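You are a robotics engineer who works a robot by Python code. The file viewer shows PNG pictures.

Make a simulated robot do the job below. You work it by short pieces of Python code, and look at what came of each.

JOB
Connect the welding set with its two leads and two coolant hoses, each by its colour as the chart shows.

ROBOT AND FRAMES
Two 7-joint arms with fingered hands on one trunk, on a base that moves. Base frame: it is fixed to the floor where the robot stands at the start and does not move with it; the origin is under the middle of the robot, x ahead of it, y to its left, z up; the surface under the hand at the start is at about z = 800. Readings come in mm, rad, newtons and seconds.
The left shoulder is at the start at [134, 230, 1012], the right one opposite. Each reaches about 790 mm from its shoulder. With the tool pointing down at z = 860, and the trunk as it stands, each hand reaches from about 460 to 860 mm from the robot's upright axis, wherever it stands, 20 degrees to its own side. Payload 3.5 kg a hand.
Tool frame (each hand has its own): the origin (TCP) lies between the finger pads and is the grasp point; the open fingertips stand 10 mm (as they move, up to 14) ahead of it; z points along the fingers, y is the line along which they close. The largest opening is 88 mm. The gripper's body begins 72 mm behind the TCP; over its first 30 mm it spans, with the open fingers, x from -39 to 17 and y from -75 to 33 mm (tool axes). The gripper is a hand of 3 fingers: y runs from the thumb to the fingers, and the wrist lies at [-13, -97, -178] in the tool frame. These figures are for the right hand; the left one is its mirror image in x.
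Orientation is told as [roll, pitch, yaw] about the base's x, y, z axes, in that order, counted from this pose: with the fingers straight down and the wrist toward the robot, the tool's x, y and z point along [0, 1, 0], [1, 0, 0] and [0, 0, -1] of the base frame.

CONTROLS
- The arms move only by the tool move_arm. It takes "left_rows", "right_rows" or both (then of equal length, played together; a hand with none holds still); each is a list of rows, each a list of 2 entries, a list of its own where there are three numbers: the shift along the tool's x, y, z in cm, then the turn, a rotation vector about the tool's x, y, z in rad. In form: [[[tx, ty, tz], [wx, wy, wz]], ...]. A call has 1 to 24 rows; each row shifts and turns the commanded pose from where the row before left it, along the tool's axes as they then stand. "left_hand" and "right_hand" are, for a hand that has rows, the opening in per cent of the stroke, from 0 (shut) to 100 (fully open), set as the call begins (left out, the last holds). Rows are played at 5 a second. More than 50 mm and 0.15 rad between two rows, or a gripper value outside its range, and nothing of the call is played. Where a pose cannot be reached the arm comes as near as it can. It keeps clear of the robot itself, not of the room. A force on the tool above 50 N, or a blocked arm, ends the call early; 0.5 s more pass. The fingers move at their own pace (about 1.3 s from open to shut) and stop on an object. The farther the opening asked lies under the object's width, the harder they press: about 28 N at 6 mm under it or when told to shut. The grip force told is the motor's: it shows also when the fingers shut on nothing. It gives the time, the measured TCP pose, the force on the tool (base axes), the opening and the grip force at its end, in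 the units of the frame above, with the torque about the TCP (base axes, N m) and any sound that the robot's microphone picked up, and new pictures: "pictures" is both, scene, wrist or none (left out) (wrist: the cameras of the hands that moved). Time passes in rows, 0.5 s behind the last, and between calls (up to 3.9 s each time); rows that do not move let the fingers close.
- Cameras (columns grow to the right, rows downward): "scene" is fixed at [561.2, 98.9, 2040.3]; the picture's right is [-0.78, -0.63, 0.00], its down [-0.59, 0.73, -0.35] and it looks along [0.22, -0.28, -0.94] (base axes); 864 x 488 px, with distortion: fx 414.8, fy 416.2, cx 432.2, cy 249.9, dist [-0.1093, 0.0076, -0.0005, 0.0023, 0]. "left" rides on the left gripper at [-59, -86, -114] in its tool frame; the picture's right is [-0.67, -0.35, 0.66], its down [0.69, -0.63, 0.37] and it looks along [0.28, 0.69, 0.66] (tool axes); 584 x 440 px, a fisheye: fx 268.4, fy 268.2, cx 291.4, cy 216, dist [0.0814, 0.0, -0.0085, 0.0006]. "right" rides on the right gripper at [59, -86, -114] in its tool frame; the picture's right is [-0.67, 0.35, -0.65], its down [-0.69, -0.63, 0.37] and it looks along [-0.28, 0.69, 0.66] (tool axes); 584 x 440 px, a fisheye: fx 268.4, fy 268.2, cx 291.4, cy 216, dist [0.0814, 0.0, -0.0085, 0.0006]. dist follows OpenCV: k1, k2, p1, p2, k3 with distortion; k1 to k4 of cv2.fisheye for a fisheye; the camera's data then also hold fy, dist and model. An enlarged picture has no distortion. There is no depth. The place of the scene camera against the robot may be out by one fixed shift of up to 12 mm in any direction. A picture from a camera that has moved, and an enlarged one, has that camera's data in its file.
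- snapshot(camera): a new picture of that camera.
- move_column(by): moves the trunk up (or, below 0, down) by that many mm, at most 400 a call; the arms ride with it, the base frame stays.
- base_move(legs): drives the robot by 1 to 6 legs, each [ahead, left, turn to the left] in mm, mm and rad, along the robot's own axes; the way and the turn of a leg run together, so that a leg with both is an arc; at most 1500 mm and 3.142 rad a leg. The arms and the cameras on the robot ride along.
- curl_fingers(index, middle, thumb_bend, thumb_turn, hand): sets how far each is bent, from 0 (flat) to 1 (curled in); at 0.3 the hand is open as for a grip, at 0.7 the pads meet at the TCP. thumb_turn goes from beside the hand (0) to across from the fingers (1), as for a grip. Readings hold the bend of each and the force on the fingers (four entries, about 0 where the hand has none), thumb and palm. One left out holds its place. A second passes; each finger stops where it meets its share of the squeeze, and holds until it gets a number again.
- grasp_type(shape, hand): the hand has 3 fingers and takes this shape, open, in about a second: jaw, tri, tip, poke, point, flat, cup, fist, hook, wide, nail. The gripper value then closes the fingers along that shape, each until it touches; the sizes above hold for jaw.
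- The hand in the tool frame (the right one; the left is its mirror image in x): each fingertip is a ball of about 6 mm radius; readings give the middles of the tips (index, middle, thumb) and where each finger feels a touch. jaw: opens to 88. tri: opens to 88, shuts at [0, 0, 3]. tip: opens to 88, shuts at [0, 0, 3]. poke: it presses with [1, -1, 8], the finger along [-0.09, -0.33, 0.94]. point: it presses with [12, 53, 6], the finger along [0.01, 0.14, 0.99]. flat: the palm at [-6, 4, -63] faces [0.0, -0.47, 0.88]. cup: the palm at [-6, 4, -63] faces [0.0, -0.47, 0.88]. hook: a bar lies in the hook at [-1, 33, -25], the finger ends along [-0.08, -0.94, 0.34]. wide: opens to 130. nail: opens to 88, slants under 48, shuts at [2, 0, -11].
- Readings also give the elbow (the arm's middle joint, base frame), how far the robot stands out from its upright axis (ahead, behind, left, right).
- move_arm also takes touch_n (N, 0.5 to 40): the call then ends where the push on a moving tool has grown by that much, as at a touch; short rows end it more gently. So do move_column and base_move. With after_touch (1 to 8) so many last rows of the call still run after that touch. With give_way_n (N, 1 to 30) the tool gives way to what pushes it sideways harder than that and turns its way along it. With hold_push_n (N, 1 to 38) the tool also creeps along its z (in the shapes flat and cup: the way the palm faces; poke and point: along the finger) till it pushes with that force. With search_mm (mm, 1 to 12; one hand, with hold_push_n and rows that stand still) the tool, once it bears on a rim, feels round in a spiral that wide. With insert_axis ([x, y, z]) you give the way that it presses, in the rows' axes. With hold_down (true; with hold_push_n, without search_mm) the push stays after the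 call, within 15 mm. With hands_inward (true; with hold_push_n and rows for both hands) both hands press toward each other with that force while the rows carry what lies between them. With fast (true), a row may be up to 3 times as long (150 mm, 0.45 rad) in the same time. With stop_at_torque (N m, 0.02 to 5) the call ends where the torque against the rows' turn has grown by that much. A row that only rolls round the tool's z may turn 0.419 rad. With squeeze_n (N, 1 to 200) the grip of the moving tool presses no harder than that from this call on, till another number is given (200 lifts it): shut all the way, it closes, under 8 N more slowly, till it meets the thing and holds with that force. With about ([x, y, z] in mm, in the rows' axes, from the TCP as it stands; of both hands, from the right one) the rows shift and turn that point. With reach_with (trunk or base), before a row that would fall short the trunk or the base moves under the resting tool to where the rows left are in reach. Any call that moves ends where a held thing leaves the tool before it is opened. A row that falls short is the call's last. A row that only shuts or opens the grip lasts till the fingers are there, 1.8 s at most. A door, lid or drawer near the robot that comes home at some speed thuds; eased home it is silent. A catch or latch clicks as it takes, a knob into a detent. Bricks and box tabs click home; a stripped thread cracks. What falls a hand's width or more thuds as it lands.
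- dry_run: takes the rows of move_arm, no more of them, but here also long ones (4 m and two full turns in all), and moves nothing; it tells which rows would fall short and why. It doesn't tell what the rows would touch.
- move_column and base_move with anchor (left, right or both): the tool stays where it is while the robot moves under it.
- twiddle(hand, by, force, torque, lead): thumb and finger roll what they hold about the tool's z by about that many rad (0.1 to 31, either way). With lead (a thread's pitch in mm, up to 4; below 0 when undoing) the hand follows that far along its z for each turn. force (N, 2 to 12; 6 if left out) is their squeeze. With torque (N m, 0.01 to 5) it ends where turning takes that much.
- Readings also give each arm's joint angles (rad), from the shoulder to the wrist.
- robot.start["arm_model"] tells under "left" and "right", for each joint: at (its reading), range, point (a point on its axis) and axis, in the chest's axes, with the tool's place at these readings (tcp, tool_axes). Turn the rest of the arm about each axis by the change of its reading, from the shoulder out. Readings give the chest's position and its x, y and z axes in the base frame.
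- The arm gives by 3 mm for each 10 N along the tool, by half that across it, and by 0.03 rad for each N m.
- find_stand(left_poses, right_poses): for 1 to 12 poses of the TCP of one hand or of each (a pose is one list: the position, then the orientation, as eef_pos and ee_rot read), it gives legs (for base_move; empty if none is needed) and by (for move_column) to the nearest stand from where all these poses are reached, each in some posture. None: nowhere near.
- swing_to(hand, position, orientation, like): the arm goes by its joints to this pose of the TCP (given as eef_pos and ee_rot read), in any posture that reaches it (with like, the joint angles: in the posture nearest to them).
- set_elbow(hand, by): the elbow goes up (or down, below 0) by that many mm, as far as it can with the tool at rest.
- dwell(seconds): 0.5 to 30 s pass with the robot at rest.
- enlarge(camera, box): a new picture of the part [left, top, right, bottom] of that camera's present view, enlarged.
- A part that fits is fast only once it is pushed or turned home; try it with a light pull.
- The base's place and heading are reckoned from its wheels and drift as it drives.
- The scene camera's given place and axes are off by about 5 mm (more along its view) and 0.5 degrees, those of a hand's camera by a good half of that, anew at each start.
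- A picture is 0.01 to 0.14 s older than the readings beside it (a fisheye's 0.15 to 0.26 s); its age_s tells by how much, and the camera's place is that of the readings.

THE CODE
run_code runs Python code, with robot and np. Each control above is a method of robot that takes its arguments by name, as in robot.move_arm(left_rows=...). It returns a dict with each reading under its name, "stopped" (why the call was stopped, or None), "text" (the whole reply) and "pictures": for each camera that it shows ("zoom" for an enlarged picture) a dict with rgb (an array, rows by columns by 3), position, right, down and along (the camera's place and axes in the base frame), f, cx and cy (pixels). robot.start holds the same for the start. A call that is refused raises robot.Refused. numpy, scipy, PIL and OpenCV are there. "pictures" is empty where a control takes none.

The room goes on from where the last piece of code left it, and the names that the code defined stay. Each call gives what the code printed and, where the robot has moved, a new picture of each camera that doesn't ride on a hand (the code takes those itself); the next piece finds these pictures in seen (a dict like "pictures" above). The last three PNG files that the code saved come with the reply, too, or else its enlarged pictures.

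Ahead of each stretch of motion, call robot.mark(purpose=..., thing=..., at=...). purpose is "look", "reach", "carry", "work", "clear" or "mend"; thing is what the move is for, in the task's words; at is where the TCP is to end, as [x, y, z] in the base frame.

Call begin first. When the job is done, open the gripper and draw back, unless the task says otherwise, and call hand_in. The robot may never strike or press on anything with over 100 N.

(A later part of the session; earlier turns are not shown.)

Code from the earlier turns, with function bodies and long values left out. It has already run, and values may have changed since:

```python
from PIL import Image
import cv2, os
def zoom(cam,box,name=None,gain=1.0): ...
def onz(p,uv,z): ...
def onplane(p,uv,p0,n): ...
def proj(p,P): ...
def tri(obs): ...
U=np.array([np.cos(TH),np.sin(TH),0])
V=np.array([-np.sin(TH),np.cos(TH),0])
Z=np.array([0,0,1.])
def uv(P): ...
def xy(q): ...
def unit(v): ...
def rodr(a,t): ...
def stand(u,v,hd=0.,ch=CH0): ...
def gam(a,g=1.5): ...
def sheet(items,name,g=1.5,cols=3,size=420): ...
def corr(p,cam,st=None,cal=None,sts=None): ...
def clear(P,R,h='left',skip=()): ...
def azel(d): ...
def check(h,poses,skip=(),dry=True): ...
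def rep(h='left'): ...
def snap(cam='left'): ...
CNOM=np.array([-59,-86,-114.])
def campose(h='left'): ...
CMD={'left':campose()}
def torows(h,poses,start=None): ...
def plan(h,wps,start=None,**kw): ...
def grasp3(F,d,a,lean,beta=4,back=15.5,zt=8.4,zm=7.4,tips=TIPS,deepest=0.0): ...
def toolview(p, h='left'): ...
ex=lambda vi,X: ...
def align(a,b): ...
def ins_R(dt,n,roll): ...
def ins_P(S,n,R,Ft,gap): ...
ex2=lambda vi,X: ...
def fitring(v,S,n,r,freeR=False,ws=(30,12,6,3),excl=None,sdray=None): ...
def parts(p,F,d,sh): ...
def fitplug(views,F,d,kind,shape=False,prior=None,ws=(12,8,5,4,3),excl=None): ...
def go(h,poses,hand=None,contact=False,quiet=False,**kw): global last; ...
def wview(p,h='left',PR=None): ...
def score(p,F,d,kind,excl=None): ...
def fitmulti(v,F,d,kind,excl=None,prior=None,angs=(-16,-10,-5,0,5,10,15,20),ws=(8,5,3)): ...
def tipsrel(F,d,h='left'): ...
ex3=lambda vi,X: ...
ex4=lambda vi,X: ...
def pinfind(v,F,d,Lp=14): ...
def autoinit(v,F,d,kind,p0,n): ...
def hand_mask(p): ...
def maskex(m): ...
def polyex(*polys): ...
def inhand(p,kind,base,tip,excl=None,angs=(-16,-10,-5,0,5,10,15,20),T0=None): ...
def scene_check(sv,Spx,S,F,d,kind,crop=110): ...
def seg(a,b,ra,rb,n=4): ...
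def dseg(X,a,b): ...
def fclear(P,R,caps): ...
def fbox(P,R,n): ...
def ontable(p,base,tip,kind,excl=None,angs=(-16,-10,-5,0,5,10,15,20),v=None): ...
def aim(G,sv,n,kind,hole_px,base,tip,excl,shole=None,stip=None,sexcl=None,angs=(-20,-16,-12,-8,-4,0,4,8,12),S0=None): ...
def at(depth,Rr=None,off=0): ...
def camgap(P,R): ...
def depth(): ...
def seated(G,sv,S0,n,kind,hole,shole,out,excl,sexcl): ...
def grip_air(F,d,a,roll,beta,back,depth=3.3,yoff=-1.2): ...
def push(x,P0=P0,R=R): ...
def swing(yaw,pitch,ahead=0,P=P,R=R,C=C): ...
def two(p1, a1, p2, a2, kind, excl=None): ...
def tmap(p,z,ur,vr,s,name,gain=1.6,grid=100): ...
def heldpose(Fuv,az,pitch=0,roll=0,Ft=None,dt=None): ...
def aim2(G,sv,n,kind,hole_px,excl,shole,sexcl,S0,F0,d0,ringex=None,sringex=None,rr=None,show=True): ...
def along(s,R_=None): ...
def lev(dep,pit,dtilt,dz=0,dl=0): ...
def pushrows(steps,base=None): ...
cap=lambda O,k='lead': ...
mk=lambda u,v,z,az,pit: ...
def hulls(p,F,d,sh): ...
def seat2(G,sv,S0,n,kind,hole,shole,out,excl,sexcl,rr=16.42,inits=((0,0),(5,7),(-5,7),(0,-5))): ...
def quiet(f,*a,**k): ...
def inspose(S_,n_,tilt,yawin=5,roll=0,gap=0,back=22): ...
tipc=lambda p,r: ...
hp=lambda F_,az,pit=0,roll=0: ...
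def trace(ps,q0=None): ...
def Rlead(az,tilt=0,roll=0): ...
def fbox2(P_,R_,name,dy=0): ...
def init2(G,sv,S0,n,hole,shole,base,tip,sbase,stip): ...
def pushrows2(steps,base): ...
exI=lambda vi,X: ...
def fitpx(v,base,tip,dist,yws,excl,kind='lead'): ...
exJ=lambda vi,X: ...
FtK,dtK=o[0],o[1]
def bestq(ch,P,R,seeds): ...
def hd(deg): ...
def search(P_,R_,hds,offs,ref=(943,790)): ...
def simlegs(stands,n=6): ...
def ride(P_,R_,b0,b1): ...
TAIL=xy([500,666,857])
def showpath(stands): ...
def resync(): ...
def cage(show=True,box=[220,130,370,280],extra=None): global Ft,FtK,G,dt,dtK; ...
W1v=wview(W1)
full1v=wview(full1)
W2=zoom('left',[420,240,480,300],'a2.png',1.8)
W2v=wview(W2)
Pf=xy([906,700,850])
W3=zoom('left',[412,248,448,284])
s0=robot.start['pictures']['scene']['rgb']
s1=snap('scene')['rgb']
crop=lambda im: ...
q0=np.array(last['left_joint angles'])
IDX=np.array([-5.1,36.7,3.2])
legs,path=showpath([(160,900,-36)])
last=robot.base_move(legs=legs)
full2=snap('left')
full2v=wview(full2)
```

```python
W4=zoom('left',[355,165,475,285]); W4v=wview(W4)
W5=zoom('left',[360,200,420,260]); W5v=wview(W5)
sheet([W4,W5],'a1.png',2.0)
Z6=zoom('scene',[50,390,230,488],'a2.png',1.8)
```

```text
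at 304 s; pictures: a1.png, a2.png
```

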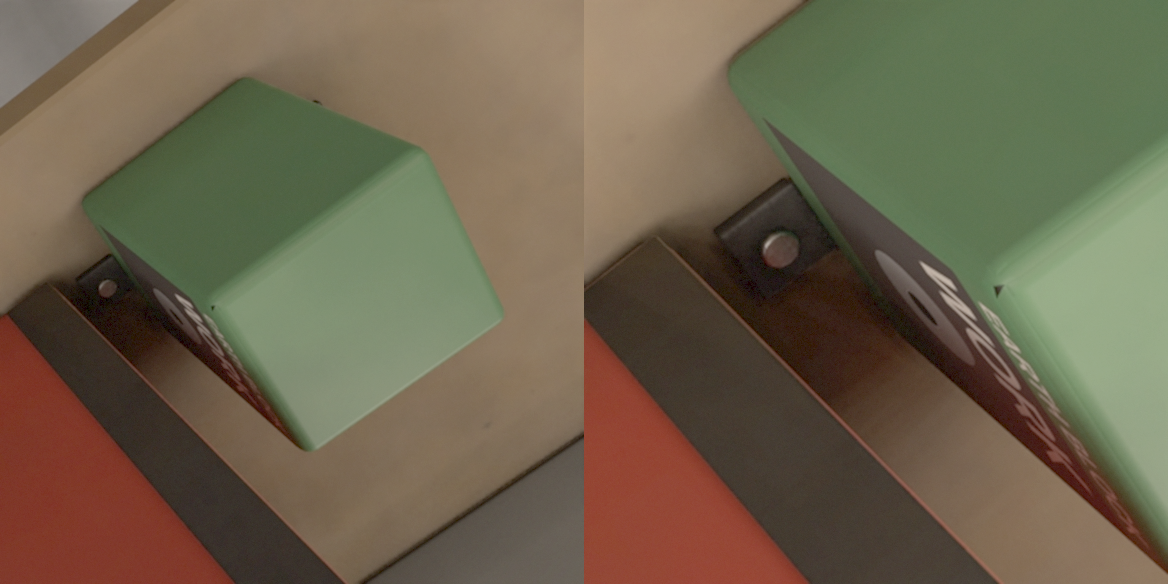

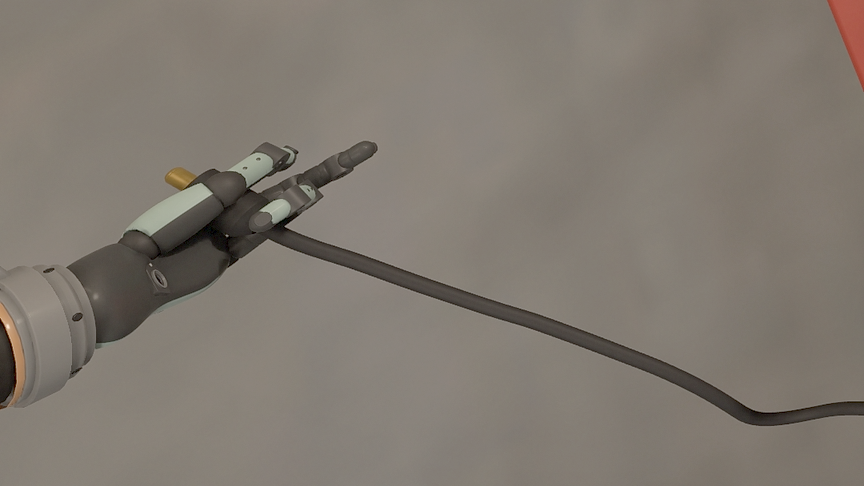

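```python
print(uv(W5v['position']))
for nm,px in dict(psB=(72,240),blkB=(146,70),tab0=(130,232),tab1=(203,178),tab2=(178,298),bolt=(196,248)).items(): print(nm,[uv(onz(W5v,px,z_)).round(1).tolist() for z_ in (800,804,810)])
for nm,px in dict(bFL=(83,203),bRL=(245,77),psB=(52,284)).items(): print(nm,uv(onz(W4v,px,800)).round(1))
for nm,p1,p2 in (('top FL',(284,263),(213,307)),('top RL',(438,272),(424,149)),('bot FL',(126,139),(83,203)),('bot RL',(256,150),(245,77)),('ps bot',(66,173),(52,284))):
    X,e=tri([(W1v,p1),(W4v,p2)]); print(nm,uv(X).round(1),e)
for u_ in (900,903,906,909): print(u_,'hole',uv(onplane(W5v,(333,303),xy([u_,700,850]),U)).round(1),'ps edge',uv(onplane(W4v,(345,583),xy([870,u_-176,850]),V)).round(1))
for px in ((213,307),(424,149),(505,318),(308,452)): print(uv(onz(W4v,px,916)).round(1))
sheet([zoom('left',[230,280,360,410]),zoom('left',[400,260,520,380])],'a1.png',2.0)
```

```text
[ 826.863 1049.002 1254.   ]
psB [[868.8, 732.6, 800.0], [868.4, 735.3, 804.0], [867.8, 739.5, 810.0]]
blkB [[905.7, 759.4, 800.0], [905.1, 761.9, 804.0], [904.0, 765.7, 810.0]]
tab0 [[881.3, 724.5, 800.0], [880.8, 727.3, 804.0], [880.1, 731.6, 810.0]]
tab1 [[903.0, 724.8, 800.0], [902.3, 727.6, 804.0], [901.3, 731.9, 810.0]]
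tab2 [[881.8, 699.9, 800.0], [881.4, 703.0, 804.0], [880.6, 707.6, 810.0]]
bolt [[892.3, 709.1, 800.0], [891.7, 712.1, 804.0], [890.9, 716.5, 810.0]]
bFL [905.3 758.5 800. ]
bRL [1000.6  761.8  800. ]
psB [870.7 730.6 800. ]
top FL [906.9 751.  911.7] [3.3, 3.3]
top RL [1006.3  752.1  909.7] [4.0, 4.0]
bot FL [906.5 753.  798.1] [3.6, 3.6]
bot RL [1003.9  753.9  795.1] [4.1, 4.1]
ps bot [870.9 729.2 803.9] [3.4, 3.4]
900 hole [900.  727.2 867.9] ps edge [ 871.1  724.  1017.8]
903 hole [903.  714.  852.1] ps edge [ 870.7  727.  1019.9]
906 hole [906.  700.8 836.2] ps edge [ 870.3  730.  1022.1]
909 hole [909.  687.6 820.4] ps edge [ 869.8  733.  1024.3]
[905. 759. 916.]
[1001.3  762.6  916. ]
[1002.4  666.2  916. ]
[906.7 665.7 916. ]
at 304 s; pictures: a1.png
```

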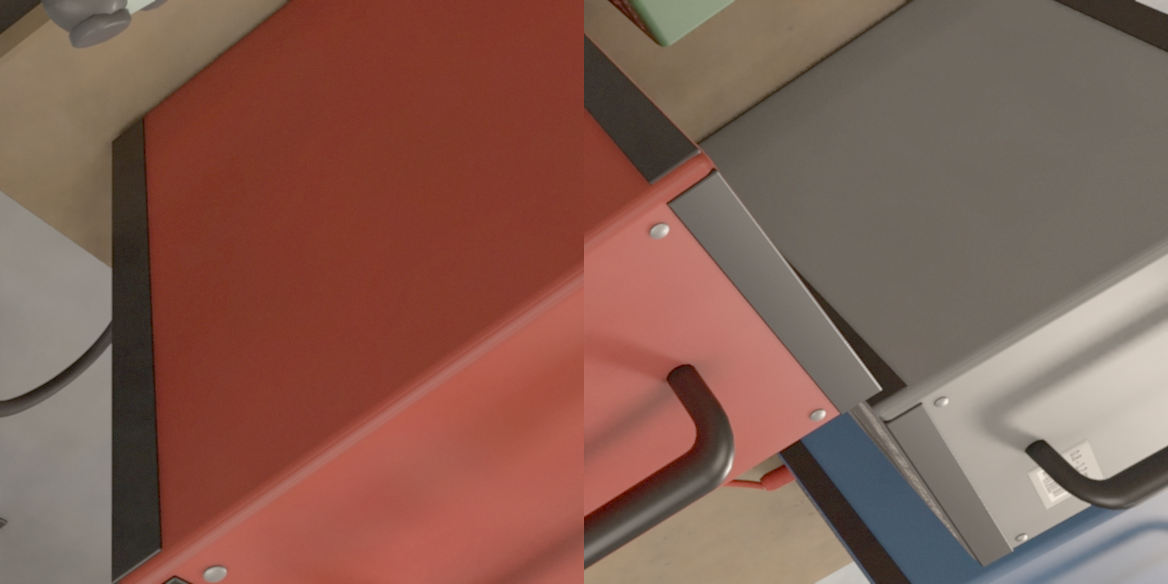

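```python
g0=cv2.cvtColor(np.ascontiguousarray(robot.start['pictures']['scene']['rgb']).astype(np.uint8),cv2.COLOR_RGB2GRAY).astype(np.float32)
def sgray(n=3): return np.mean([cv2.cvtColor(np.ascontiguousarray(snap('scene')['rgb']).astype(np.uint8),cv2.COLOR_RGB2GRAY).astype(np.float32) for _ in range(n)],0)
PATCH=dict(ps_label=(292,382,334,425),ps_handle=(245,343,285,390),ps_rear=(262,296,305,325),feeder=(355,210,398,246),feederH=(315,178,350,215),cooler=(488,178,528,212),coolerH=(450,145,485,180),block=(198,298,255,328),chart=(215,70,330,140),chart2=(330,20,420,90))
def shifts(ga,gb):
    for nm,(x0,y0,x1,y1) in PATCH.items():
        Wm=np.eye(2,3,dtype=np.float32)
        try: cc,Wm=cv2.findTransformECC(ga[y0:y1,x0:x1].copy(),gb[y0:y1,x0:x1].copy(),Wm,cv2.MOTION_TRANSLATION,(3,100,1e-6),None,3); print(nm,Wm[:,2].round(3),round(cc,3))
        except Exception as e: print(nm,'fail')
gnow=sgray(); shifts(g0,gnow)
sheet([zoom('scene',[240,400,380,488]),zoom('scene',[300,225,440,315])],'a1.png',2.0)
zoom('scene',[400,110,560,280],'a2.png',2.0);
```

```text
ps_label [-0.022  0.034] 1.0
ps_handle [0.015 0.079] 0.994
ps_rear [0.006 0.123] 0.978
feeder [-0.005 -0.001] 0.999
feederH [-0.025 -0.039] 0.997
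cooler [-0.019  0.025] 1.0
coolerH [-0.026 -0.043] 0.998
block [0.131 0.19 ] 0.985
chart [-0.021  0.007] 0.999
chart2 [-0.024  0.01 ] 0.999
at 304 s; pictures: a1.png, a2.png
```

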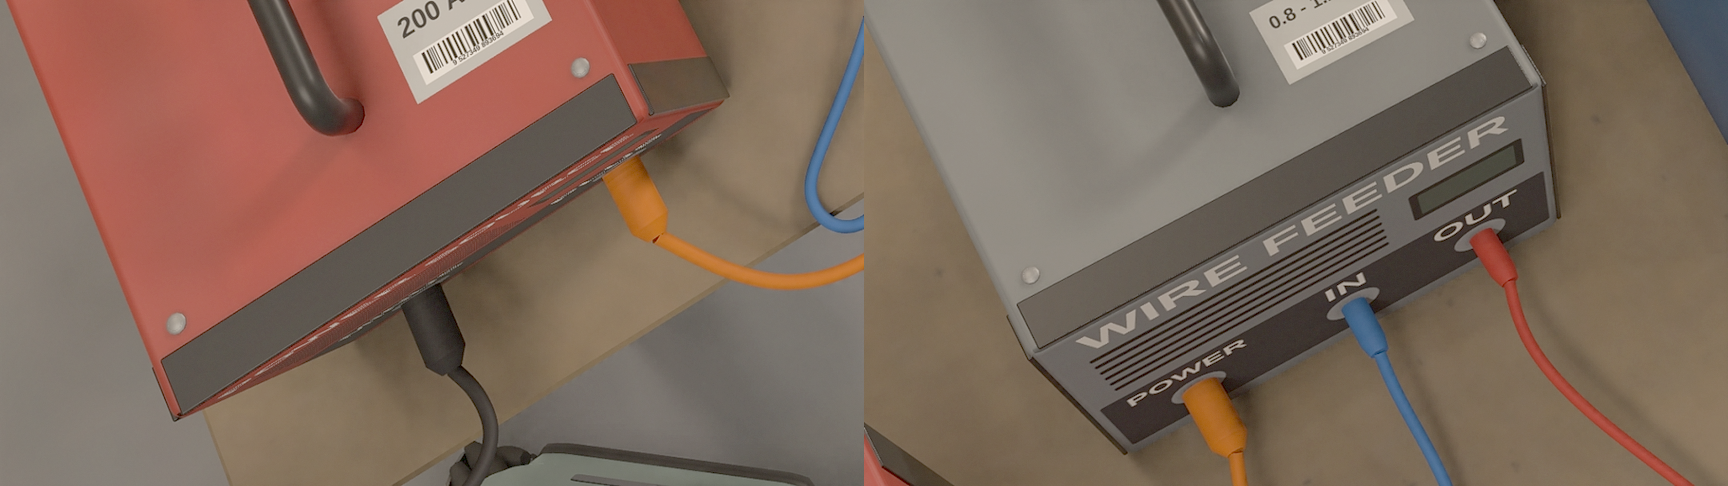

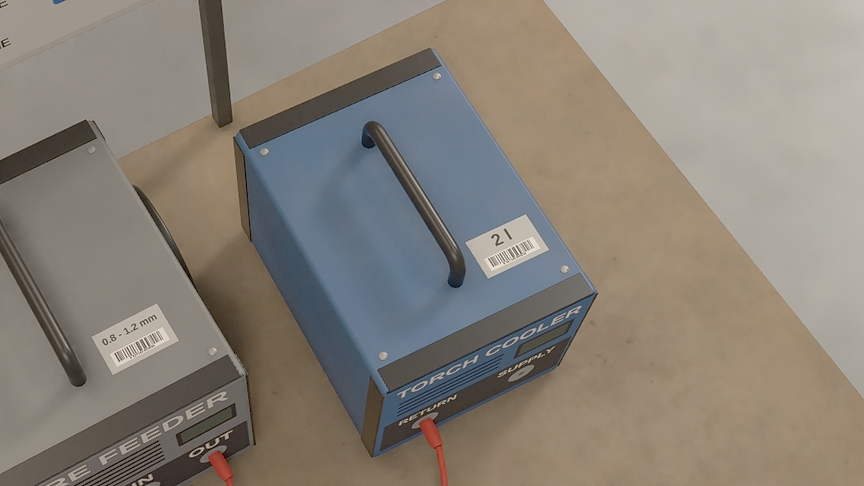

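```python
robot.mark(purpose='mend',thing='black lead plug (closing the hand round it)',at=[float(x) for x in CMD['left'][0]])
last=robot.curl_fingers(index=1.0,hand='left'); rep('left'); cage(box=[220,120,370,270],extra=None)
```

```text
t 306.4 stopped: None | tcp [ 794.2  966.3 1130.6] F [-1.5 -0.2 -1.5] gap 41.5 grip 16.9
   tips [[-0.3, -16.8, -23.5], [12.9, -5.2, -41.4], [-31.2, 29.8, -29.5]] ff [16.4, 0.0, 0.0, 0.0, 10.3, 7.3] q [2.578, 2.019, -1.473, 1.621, -1.845, 2.21, -1.244] elbow [ 582. 1228. 1090.]
    left_mean force : [-0.72, -0.38, -0.86]
    left_touch : [[-9.1, 16.1, -51.2], None, [-29.0, 0.5, -59.5]]
    right_mean force : [0.25, -0.16, -0.08]
in hand [-34.1   3.7 -60.1] [-0.777  0.167 -0.607] score 34 err 0.06
world [ 812.7 1028.3 1145.1] (31.4, 13.1) touch [[-9.1, 16.1, -51.2], None, [-29.0, 0.5, -59.5]] [0.86, 0.94, 1.0, 0.17]
at 309 s; pictures: scene, a1.png
```

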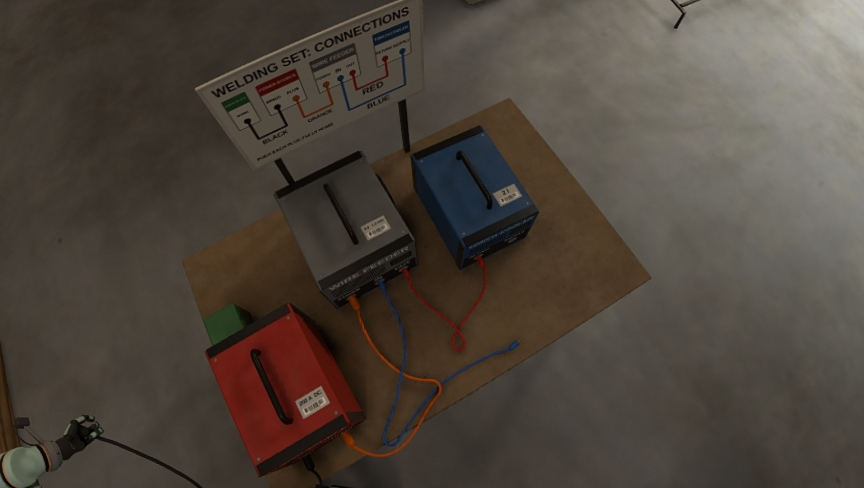

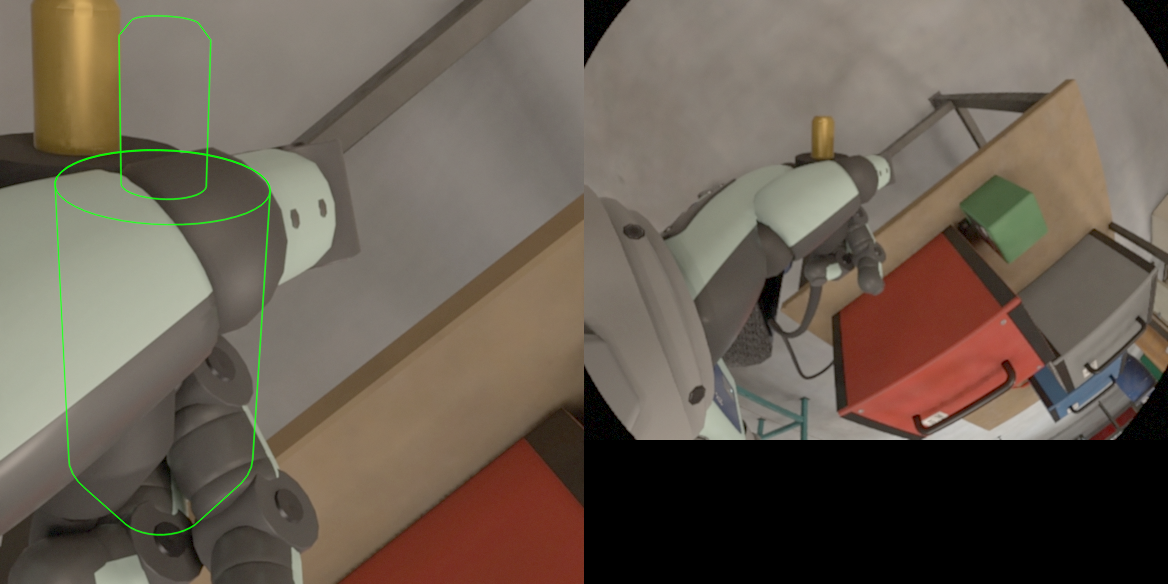

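```python
G=zoom('left',[180,100,300,220]); v=toolview(G)
exK=lambda vi,X: X[:,1]>292
Image.fromarray(gam(G['rgb'],1.8)).save('a2.png')
Zs2=zoom('scene',[50,395,150,465])
sheet([G,Zs2],'a1.png',1.8)
print(last['left_bend'])
```

```text
[0.86, 0.94, 1.0, 0.17]
at 309 s; pictures: a2.png, a1.png
```

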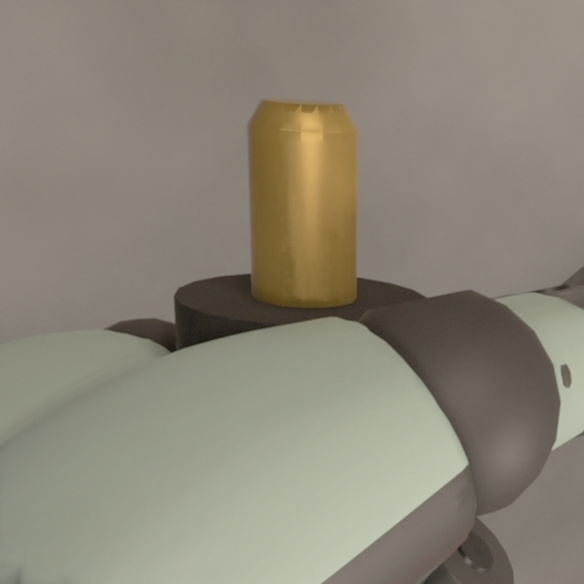

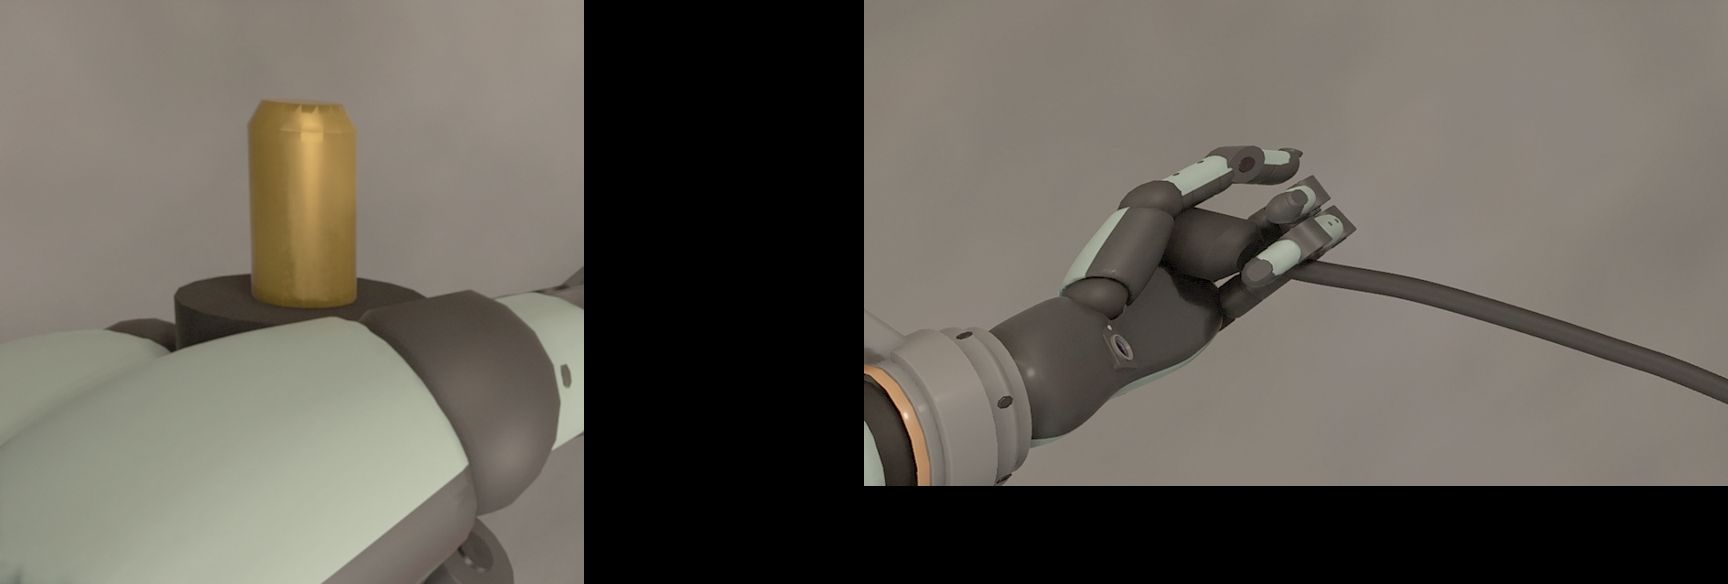

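```python
P,R=CMD['left']; print('z',uv(R[:,2]).round(2),'x',uv(R[:,0]).round(2))
FtK,dtK=np.array([-36.,2,-68]),unit(np.array([-0.76,0.02,-0.65]))
KN=np.array([3,0,-10.])
Rp=rodr(Z,np.radians(8))@R
print('z',uv(Rp[:,2]).round(2))
Ppre=xy([840,745,940])-Rp@KN
ps=plan('left',[(xy([825,850,1010]),Rp),(Ppre,Rp)],vmax=32,wmax=0.1,blend=60)
check('left',ps,skip=('power',)); print(trace(ps)[0]); print(trace([(Ppre-V*s,Rp) for s in (20,50,80)],trace(ps)[1])[0])
for nm,c in dict(thumb=(-31,30,-29),pin=FtK+16*dtK,cam=CNOM,body=(13,33,-90),wrist=(13,-97,-178),idx=(-5,30,-18),mid=(12,30,-18)).items(): print(nm,uv(Ppre+Rp@np.array(c,float)).round(0))
```

```text
z [ 0.21 -0.91 -0.36] x [-0.98 -0.19 -0.09]
z [ 0.34 -0.87 -0.36]
12 rows; least clearance (32.3, 'green', 0, 11) | every row is in reach
[0.55, 0.55, 0.55, 0.57, 0.6, 0.67, 0.66, 0.66, 0.68, 0.7, 0.72, 0.73]
[0.76, 0.82, 0.89]
thumb [865. 784. 922.]
pin [865. 822. 967.]
cam [ 867.  824. 1063.]
body [803. 824. 937.]
wrist [ 778.  852. 1089.]
idx [844. 766. 916.]
mid [828. 760. 914.]
at 309 s; pictures: scene
```

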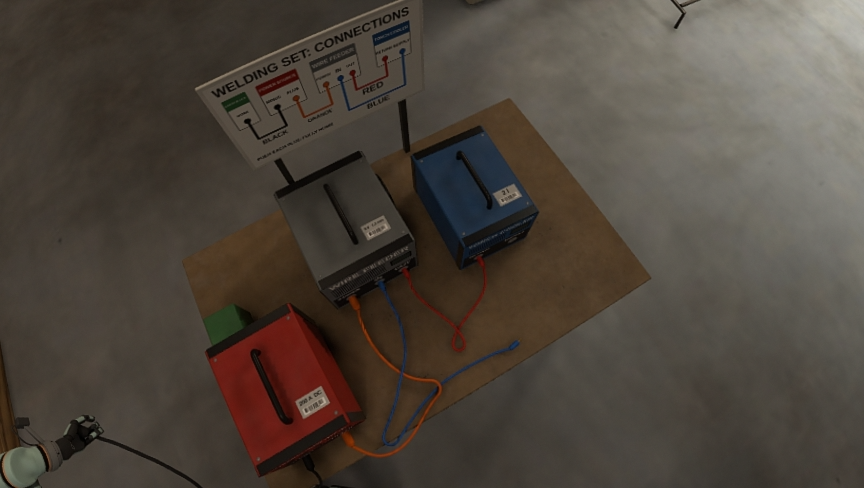

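```python
Rp=R.copy(); Ppre=xy([842,750,940])-Rp@KN
ps=plan('left',[(xy([825,850,1010]),Rp),(Ppre,Rp)],vmax=32,wmax=0.1,blend=60)
robot.mark(purpose='reach',thing='power source (it blocks the WORK socket)',at=[float(x) for x in Ppre-V*15])
go('left',ps)
if not last['stopped']:
    P,R=CMD['left']
    go('left',[(P-V*2.5*k,Rp) for k in range(1,13)],contact=True,touch_n=4)
gbefore=sgray()
W6=zoom('left',[330,150,510,330]); W6v=wview(W6)
sheet([snap('left'),zoom('scene',[140,330,280,430])],'a1.png',1.8)
```

```text
t 312.0 stopped: None | tcp [846.4 741.1 938.5] F [-0.1 -0.5  0.2] gap 42.3 grip 14.0
   tips [[-1.0, -16.6, -24.7], [12.9, -5.2, -41.4], [-30.8, 30.6, -31.9]] ff [12.3, 0.1, 0.0, 0.0, 9.6, 5.5] q [2.251, 1.58, -1.82, 1.754, -1.478, 1.07, -0.525] elbow [ 660. 1119. 1112.]
    left_touch : [[-9.0, 15.9, -50.5], None, [-30.0, -0.2, -60.8]]
    left joints allow a turn about the tool's z of : [1.222, -4.538]
   miss [-0.8  0.5  0.8] [ 0.21  0.05 -0.43]
t 314.6 stopped: stopped in row 9 (left hand): the force on the tool changed by as much as was asked; the commanded pose now lies on the row's line, as far along as the tool got | tcp [847.  724.3 935.4] F [ 0.3  1.9 -0.9] gap 42.6 grip 14.8
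   tips [[-1.1, -18.4, -25.6], [13.2, -5.4, -40.7], [-32.3, 30.1, -30.8]] ff [14.3, 0.0, 0.0, 0.0, 9.3, 5.6] q [2.239, 1.527, -1.81, 1.73, -1.484, 1.056, -0.49] elbow [ 666. 1106. 1112.]
    left_touch : [[-8.8, 15.0, -50.3], None, [-29.3, 0.6, -60.6]]
    left joints allow a turn about the tool's z of : [1.222, -4.538]
    stopped in row 9 (left hand) : the force on the tool changed by as much as was asked; the commanded pose now lies on the row's line, as far along as the tool got
   miss [ 0.2 12.5 -1.6] [ 0.02  0.04 -0.22]
at 315 s; pictures: scene, a1.png
```

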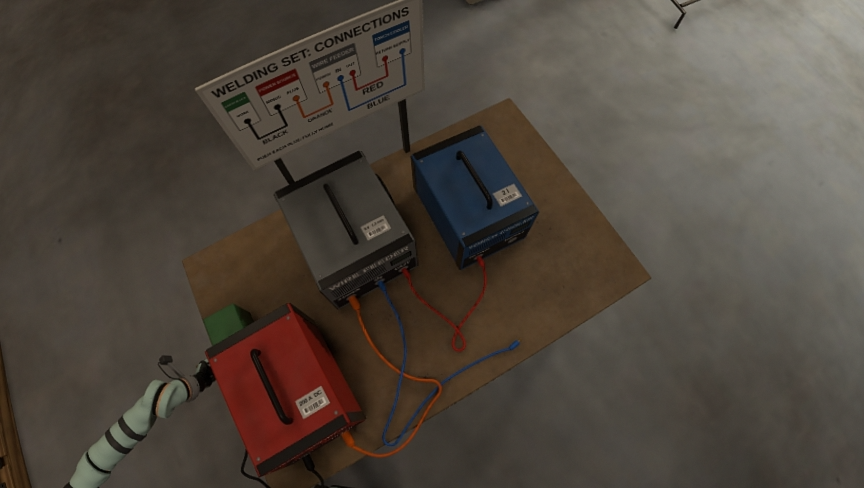

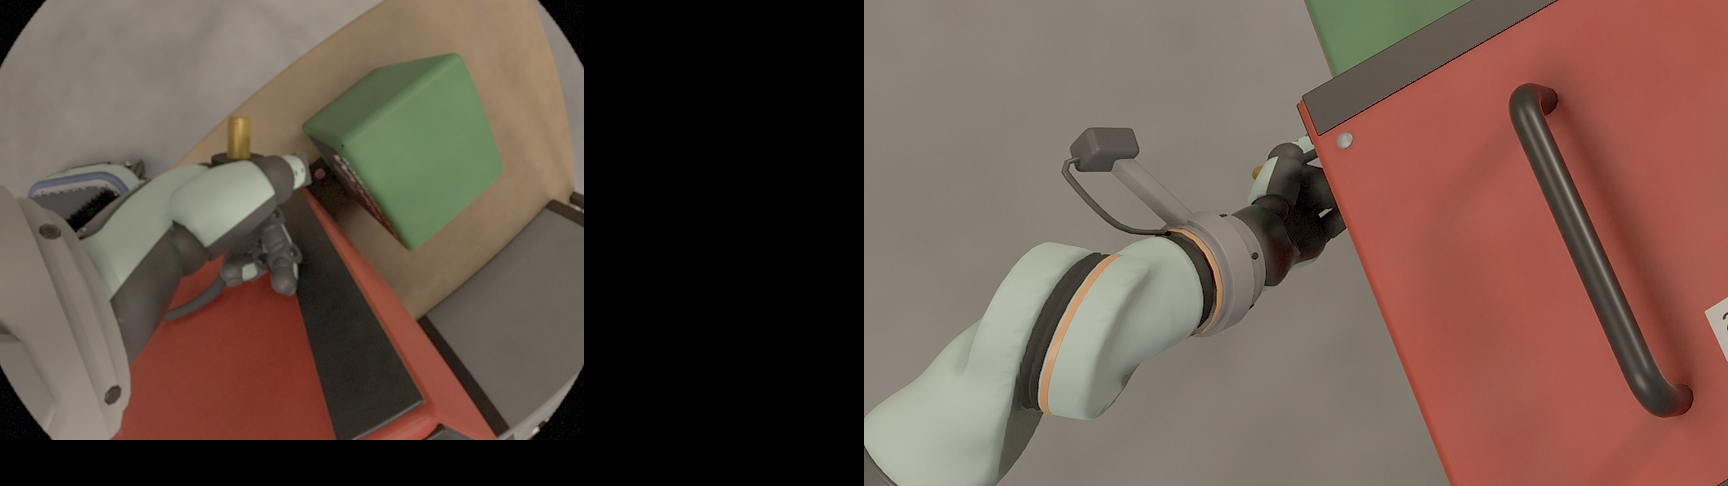

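```python
P,R=CMD['left']; Ptouch=P.copy()
robot.mark(purpose='work',thing='power source (ease it aside from the WORK socket)',at=[float(x) for x in P-V*30])
go('left',[(P-V*1.3*k,Rp) for k in range(1,25)],contact=True,touch_n=30)
print(last['left_wrist_torque'],last['left_bend'])
shifts(gbefore,sgray())
sheet([snap('left'),zoom('scene',[140,300,320,430])],'a1.png',1.8)
```

```text
t 318.2 stopped: stopped in row 16 (left hand): the force on the tool changed by as much as was asked; the commanded pose now lies on the row's line, as far along as the tool got | tcp [847.8 722.  934.8] F [-0.2 11.1 -3.1] gap 42.6 grip 19.4
   tips [[-0.9, -18.5, -27.6], [13.2, -5.4, -40.7], [-32.1, 29.8, -31.2]] ff [23.3, 0.1, 0.0, 0.0, 9.7, 5.6] q [2.22, 1.52, -1.794, 1.728, -1.484, 1.033, -0.466] elbow [ 671. 1103. 1109.]
    left_touch : [[-8.5, 14.9, -50.1], None, [-29.2, 0.2, -61.4]]
    left joints allow a turn about the tool's z of : [1.222, -4.538]
    stopped in row 16 (left hand) : the force on the tool changed by as much as was asked; the commanded pose now lies on the row's line, as far along as the tool got
   miss [ 0.6 28.3 -1.7] [-0.82  0.69  0.06]
[-0.22, 0.06, -0.08] [0.89, 0.94, 1.0, 0.17]
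ps_label [ 0.008 -0.011] 1.0
ps_handle [-0.024 -0.081] 0.996
ps_rear [0.034 0.013] 0.998
feeder [0.019 0.012] 0.999
feederH [0.054 0.007] 0.992
cooler [ 0.024 -0.011] 0.999
coolerH [-0.077  0.011] 0.994
block [0.002 0.041] 0.999
chart [ 0.004 -0.   ] 1.0
chart2 [-0.     0.006] 1.0
at 318 s; pictures: scene, a1.png
```

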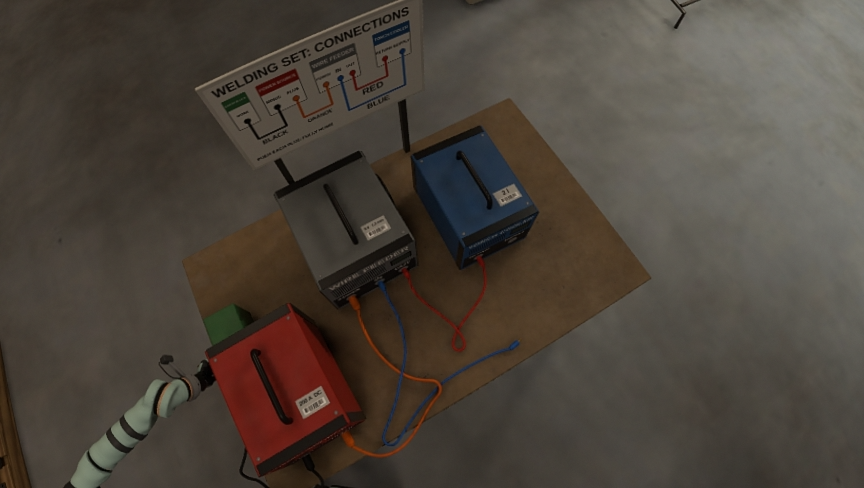

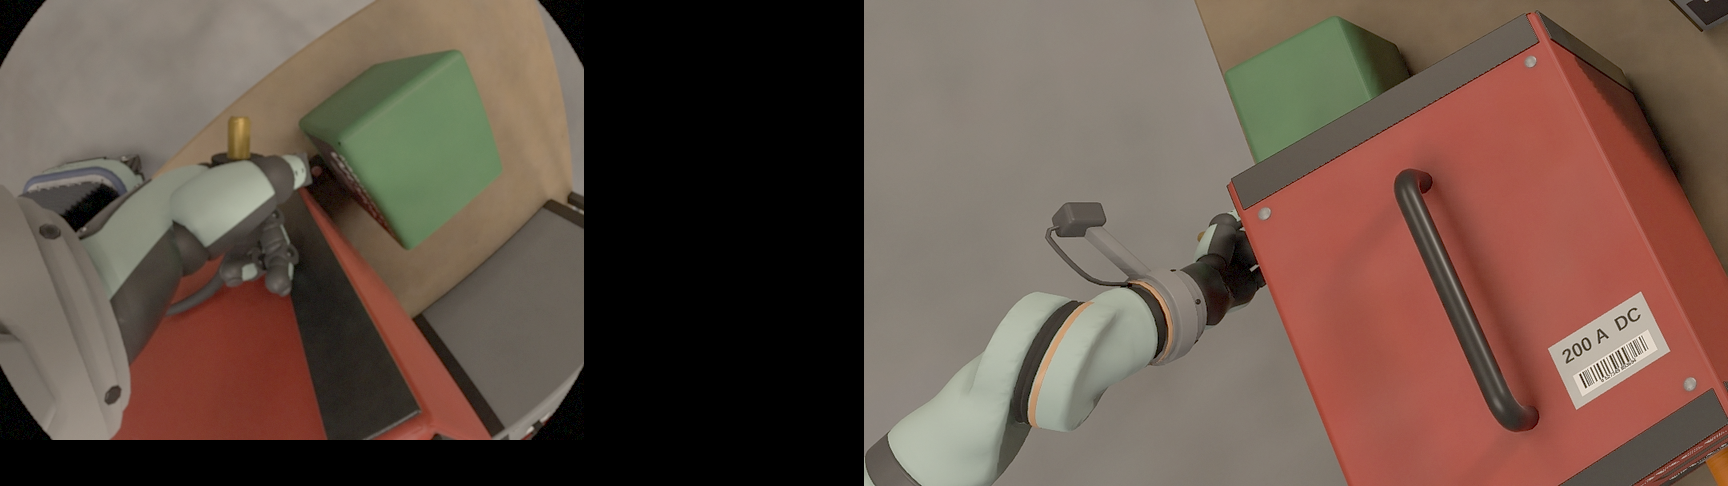

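```python
def zg(box,n=4): return np.mean([cv2.cvtColor(np.ascontiguousarray(zoom('scene',box)['rgb']).astype(np.uint8),cv2.COLOR_RGB2GRAY).astype(np.float32) for _ in range(n)],0)
BX=dict(ps_label=[270,375,360,430],ps_rear=[240,290,330,345],feeder=[330,205,420,260])
def zshift(ref):
    for k,b in BX.items():
        Wm=np.eye(2,3,dtype=np.float32); cc,Wm=cv2.findTransformECC(ref[k],zg(b),Wm,cv2.MOTION_TRANSLATION,(3,100,1e-6),None,5)
        print(k,'shift mm',(Wm[:,2]*(b[2]-b[0])/ref[k].shape[1]*2.5).round(3),round(cc,3))
P1=Ptouch+Z*78+U*6
ps=plan('left',[(Ptouch+V*10+Z*12,Rp),(P1+V*10-Z*12,Rp),(P1+V*1.5,Rp)],vmax=20,wmax=0.1,blend=20)
robot.mark(purpose='work',thing='power source (ease it aside from the WORK socket)',at=[float(x) for x in P1])
go('left',ps,contact=True)
REF={k:zg(b) for k,b in BX.items()}
dirp=unit(-V+Z*0.2)
if not last['stopped']:
    P,R=CMD['left']; ps=[(P+dirp*2.4*k,Rp) for k in range(1,10)]; ps+=[ps[-1]]*2
    go('left',ps,contact=True)
    if not last['stopped']: CMD['left']=ps[-1]
    zshift(REF)
sheet([snap('left'),zoom('scene',[140,300,320,430])],'a1.png',1.8)
```

```text
t 319.9 stopped: None | tcp [ 853.9  723.2 1015.9] F [-1.2 10.9 -6.6] gap 40.7 grip 15.0
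   tips [[-1.8, -16.4, -23.6], [13.9, -4.4, -40.4], [-31.3, 31.1, -30.2]] ff [18.7, 0.0, 0.0, 0.1, 7.9, 3.6] q [2.358, 1.487, -1.742, 1.583, -1.496, 1.318, -0.611] elbow [ 661. 1096. 1135.]
    left_touch : [[2.3, -15.5, -18.6], None, [-29.1, 0.5, -59.7]]
    left joints allow a turn about the tool's z of : [1.396, -4.189]
   miss [ 1.3 -2.5  1.1] [ 0.58 -0.4  -0.03]
t 322.4 stopped: None | tcp [ 856.5  715.2 1016.1] F [  2.8  40.9 -12.1] gap 38.0 grip 29.0
   tips [[-0.8, -13.4, -27.7], [13.9, -4.4, -40.4], [-32.1, 30.7, -31.2]] ff [44.3, 0.1, 0.1, 0.0, 7.9, 5.1] q [2.349, 1.447, -1.73, 1.555, -1.499, 1.309, -0.583] elbow [ 665. 1086. 1133.]
    left_mean force : [15.77, 38.42, -12.26]
    left_touch : [[-4.1, -2.7, -17.4], None, [-29.0, -0.1, -61.2]]
    right_mean force : [-0.27, 0.03, -0.18]
    left joints allow a turn about the tool's z of : [1.396, -4.189]
   miss [ 3.5 11.  -1.7] [-0.15 -0.05  0.67]
ps_label shift mm [0.314 0.959] 0.981
ps_rear shift mm [ 1.98 -0.44] 0.963
feeder shift mm [-0.     0.001] 0.998
at 322 s; pictures: scene, a1.png
```

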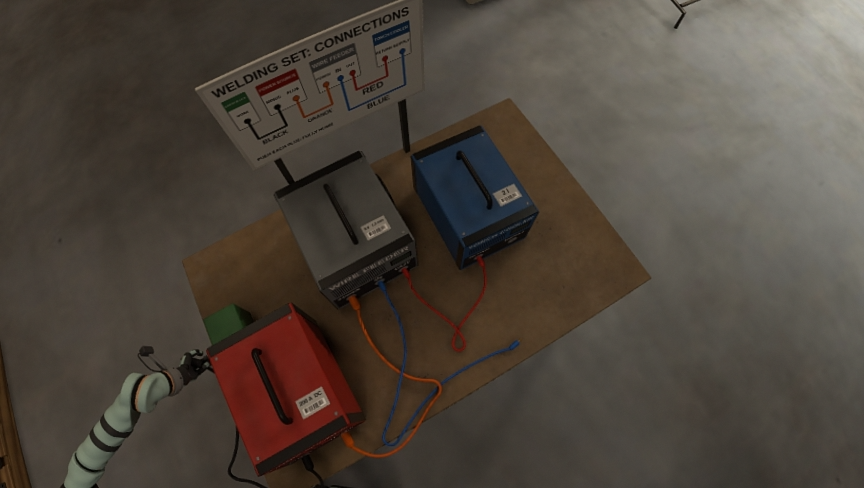

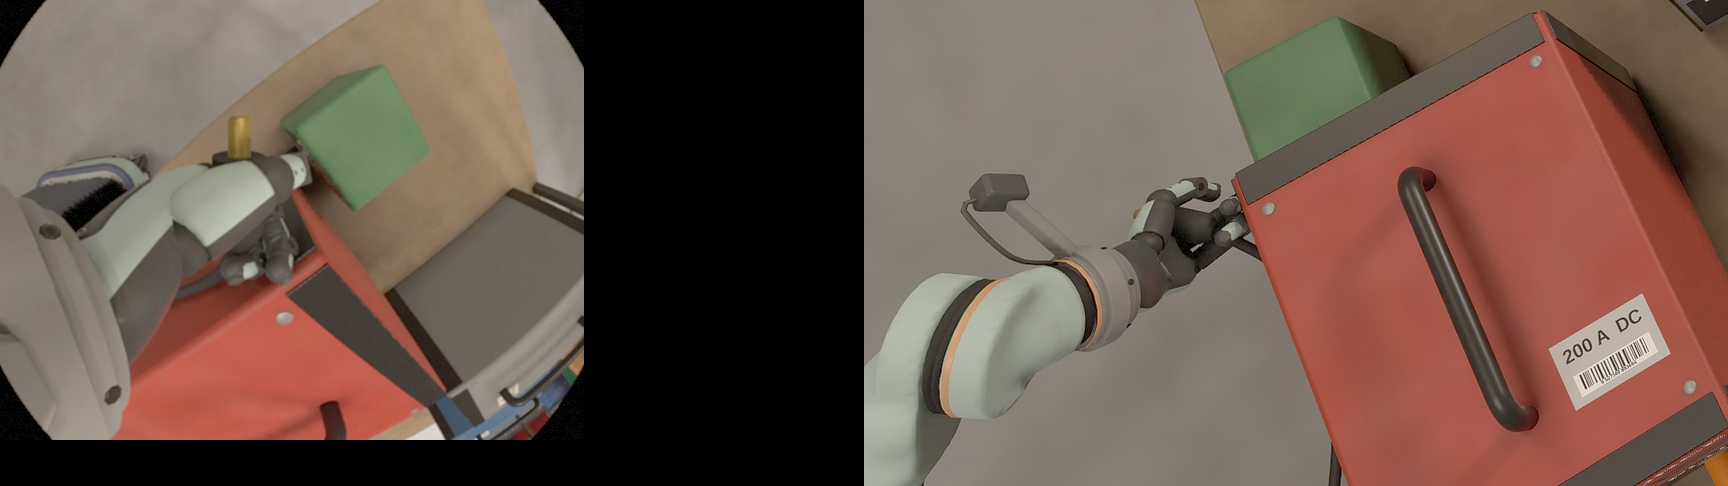

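```python
def psfit(show=False):
    # top screws of the power source from the scene camera
    z_=corr(zoom('scene',[170,280,400,488]),'scene'); g=cv2.cvtColor(np.ascontiguousarray(z_['rgb']).astype(np.uint8),cv2.COLOR_RGB2HSV).astype(float)
    m=((g[...,1]<70)&(g[...,2]>np.percentile(g[...,2],55))).astype(np.uint8); n_,lab,st,ce=cv2.connectedComponentsWithStats(m); out=[]
    for i in range(1,n_):
        if 15<st[i,4]<140 and max(st[i,2],st[i,3])<16:
            x_,y_=ce[i]; ring=[g[int(np.clip(y_+10*np.sin(a_),0,g.shape[0]-1)),int(np.clip(x_+10*np.cos(a_),0,g.shape[1]-1)),1] for a_ in np.linspace(0,6.28,12)]
            if np.median(ring)>120: out.append(uv(onz(z_,(x_,y_),1045))[:2])
    if show: Image.fromarray(gam(z_['rgb'],1.6)).save('a2.png')
    return np.array(out)
PS1=psfit(True); print(PS1.round(1))
s0v=corr(robot.start['pictures']['scene'],'scene')
print([uv(onz(s0v,px,1045))[:2].round(0).tolist() for px in ((215.2,360.2),(287.8,317.6),(335.6,412.6),(258.2,459))])
```

```text
[[815.3 356.7]
 [834.8 512.6]
 [831.7 716.8]
 [819.6 735.5]
 [578.  508.7]
 [574.9 712.6]]
[[830.0, 720.0], [837.0, 517.0], [580.0, 509.0], [573.0, 712.0]]
at 322 s; pictures: a2.png
```

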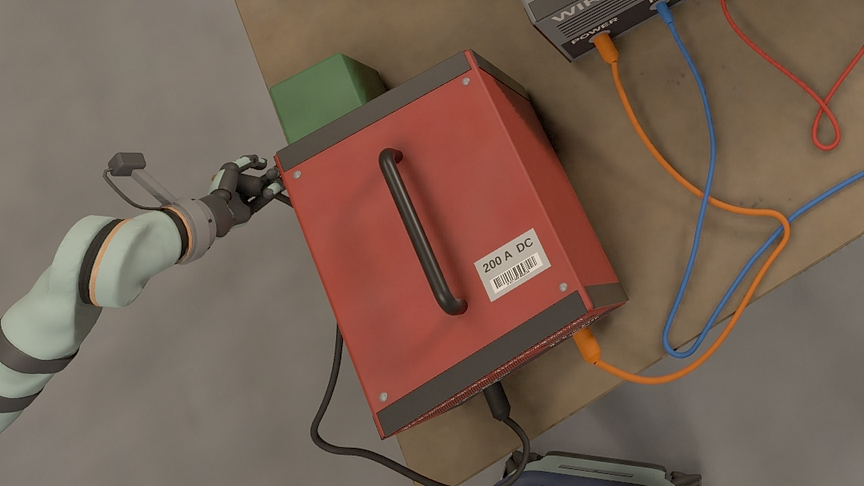

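```python
S_now=PS1[[2,1,4,5]]
def rot2(a_): return np.array([[np.cos(a_),-np.sin(a_)],[np.sin(a_),np.cos(a_)]])
S_start=(S_now-[624,630])@rot2(0.0086).T+[624,630]; PSprev=S_now.copy()
def psstate(show=False):
    global PSprev
    X=psfit(show); pred=PSprev; out=[]
    # brute-force the turn that best matches the found screws
    bst=None
    for a_ in np.radians(np.arange(0,-30,-0.5)):
        for c_ in ([624,630],[560,630],[560,560],[600,690],[480,620]):
            pr=(S_start-c_)@rot2(a_).T+c_; D=np.linalg.norm(pr[:,None]-X[None],axis=2); s_=np.minimum(D.min(1),25).sum()
            if bst is None or s_<bst[0]: bst=(s_,D.argmin(1),D.min(1))
    k=bst[2]<25; A_=S_start[k]; B_=X[bst[1]][k]; a0,b0=A_.mean(0),B_.mean(0); H=(A_-a0).T@(B_-b0); a_=np.arctan2(H[0,1]-H[1,0],H[0,0]+H[1,1])
    T=lambda p:(np.array(p,float)-a0)@rot2(a_).T+b0; c0=S_start.mean(0)
    print('screws',k.sum(),'turn %.1f deg'%np.degrees(a_),'centre shift',(T(c0)-c0).round(1),'corners RL,RR,FR,FL',T([[870,731],[873,491],[549,487],[545,727]]).round(0).tolist(),'res',np.abs(T(A_)-B_).max().round(1))
    return T,a_
psstate()
P,R=CMD['left']; c_=P+R@np.array([-3,-3,-14.])
def pushps(P,R,n_,step,du,dz,dyaw):
    kt=np.array([-3,-3,-14.]); c_=P+R@kt; out=[]
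    for k in range(1,n_+1):
        R_=rodr(Z,np.radians(dyaw*k))@R; out.append((c_+(-V+U*du+Z*dz)*step*k-R_@kt,R_))
    return out
ps=pushps(P,R,14,2.6,0.1,0.04,-0.35)
robot.mark(purpose='work',thing='power source (ease it aside from the WORK socket)',at=[float(x) for x in ps[-1][0]])
go('left',ps,contact=True)
if not last['stopped']: CMD['left']=ps[-1]
psstate(True); sheet([snap('left')],'a1.png',1.8)
```

```text
screws 4 turn -0.5 deg centre shift [-0.2 -0.7] corners RL,RR,FR,FL [[871.0, 729.0], [872.0, 489.0], [548.0, 488.0], [546.0, 728.0]] res 0.1
t 324.5 stopped: stopped in row 9 (left hand): the force on the tool passed its limit at 54 N (the readings are from after the stop); the commanded pose is now the measured one | tcp [ 859.5  704.  1019.2] F [ 3.9 16.4 -2.6] gap 38.4 grip 18.2
   tips [[-1.4, -13.3, -26.7], [13.9, -4.4, -40.4], [-32.1, 30.7, -31.2]] ff [22.7, 0.0, 0.1, 0.1, 7.9, 5.0] q [2.328, 1.421, -1.712, 1.497, -1.471, 1.326, -0.661] elbow [ 669. 1072. 1131.]
    left_touch : [[-3.8, -3.3, -16.6], None, [-28.4, -0.4, -60.3]]
    left joints allow a turn about the tool's z of : [1.571, -3.491]
    stops so far : 1, the hardest at 54 N
    stopped in row 9 (left hand) : the force on the tool passed its limit at 54 N (the readings are from after the stop); the commanded pose is now the measured one
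   miss [ 4.7 35.  -1.2] [ 0.3  -0.18  3.18]
screws 4 turn -3.8 deg centre shift [-1.5 -5.2] corners RL,RR,FR,FL [[876.0, 715.0], [863.0, 475.0], [540.0, 492.0], [551.0, 732.0]] res 0.2
at 324 s; hardest force stop 54 N; pictures: scene, a2.png, a1.png
```

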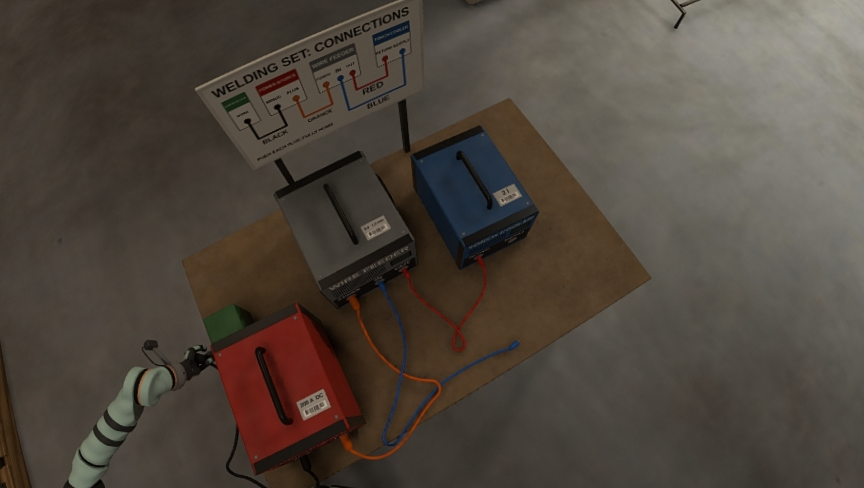

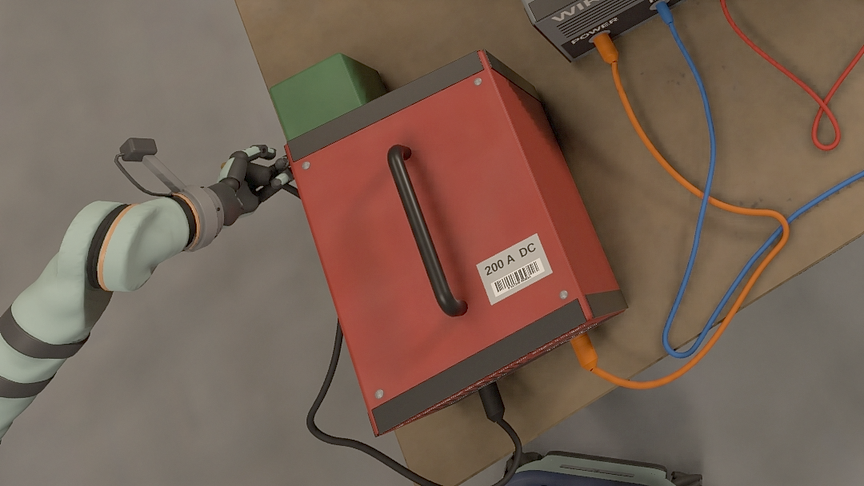

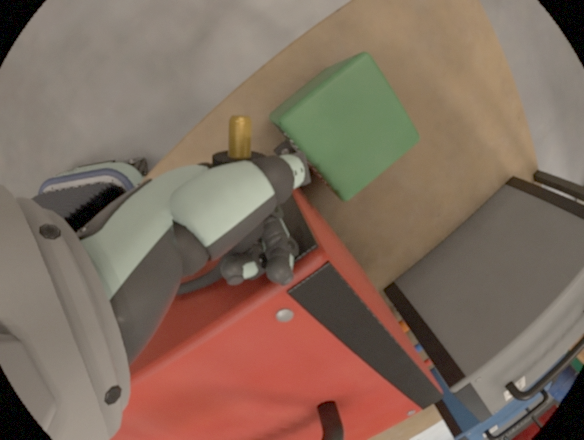

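```python
resync()
W7=zoom('left',[270,120,370,220]); W7v=wview(W7)
im=gam(W7['rgb'],2.0).copy()
for p in ([881,724.5,803],[881.5,700,803],[903,724.8,803],[876,715,800],[876,715,1040],[905.5,759,800],[905.5,759,916]):
    x_=proj(W7v,xy(p))[0]; cv2.circle(im,(int(x_[0]),int(x_[1])),4,(255,255,0),1)
Image.fromarray(im).save('a1.png'); print(uv(W7v['position']))
print(last['text'][-600:])
```

```text
base [156. 888.] -35.9
[ 893.243  784.189 1142.404]
.569, -0.286, 2.098, 2.869, -1.63, 0.949]
right_elbow: [104.8, 523.1, 1168.1]
left joints allow a turn about the tool's z of: [1.571, -3.491]
trunk travel left (down, up): [-88.0, 367.0]
robot x, y, heading: [468.2, 771.0, -0.998]
stands out: [687.0, 265.0, 524.0, 515.0]
chest position: [516.2, 709.0, 992.1]
chest axes: [[0.5102, -0.7866, -0.3478], [0.8381, 0.5454, -0.004], [0.1928, -0.2894, 0.9376]]
stops so far: 1, the hardest at 54 N
stopped in row 9 (left hand): the force on the tool passed its limit at 54 N (the readings are from after the stop); the commanded pose is now the measured one
at 324 s; pictures: a1.png
```

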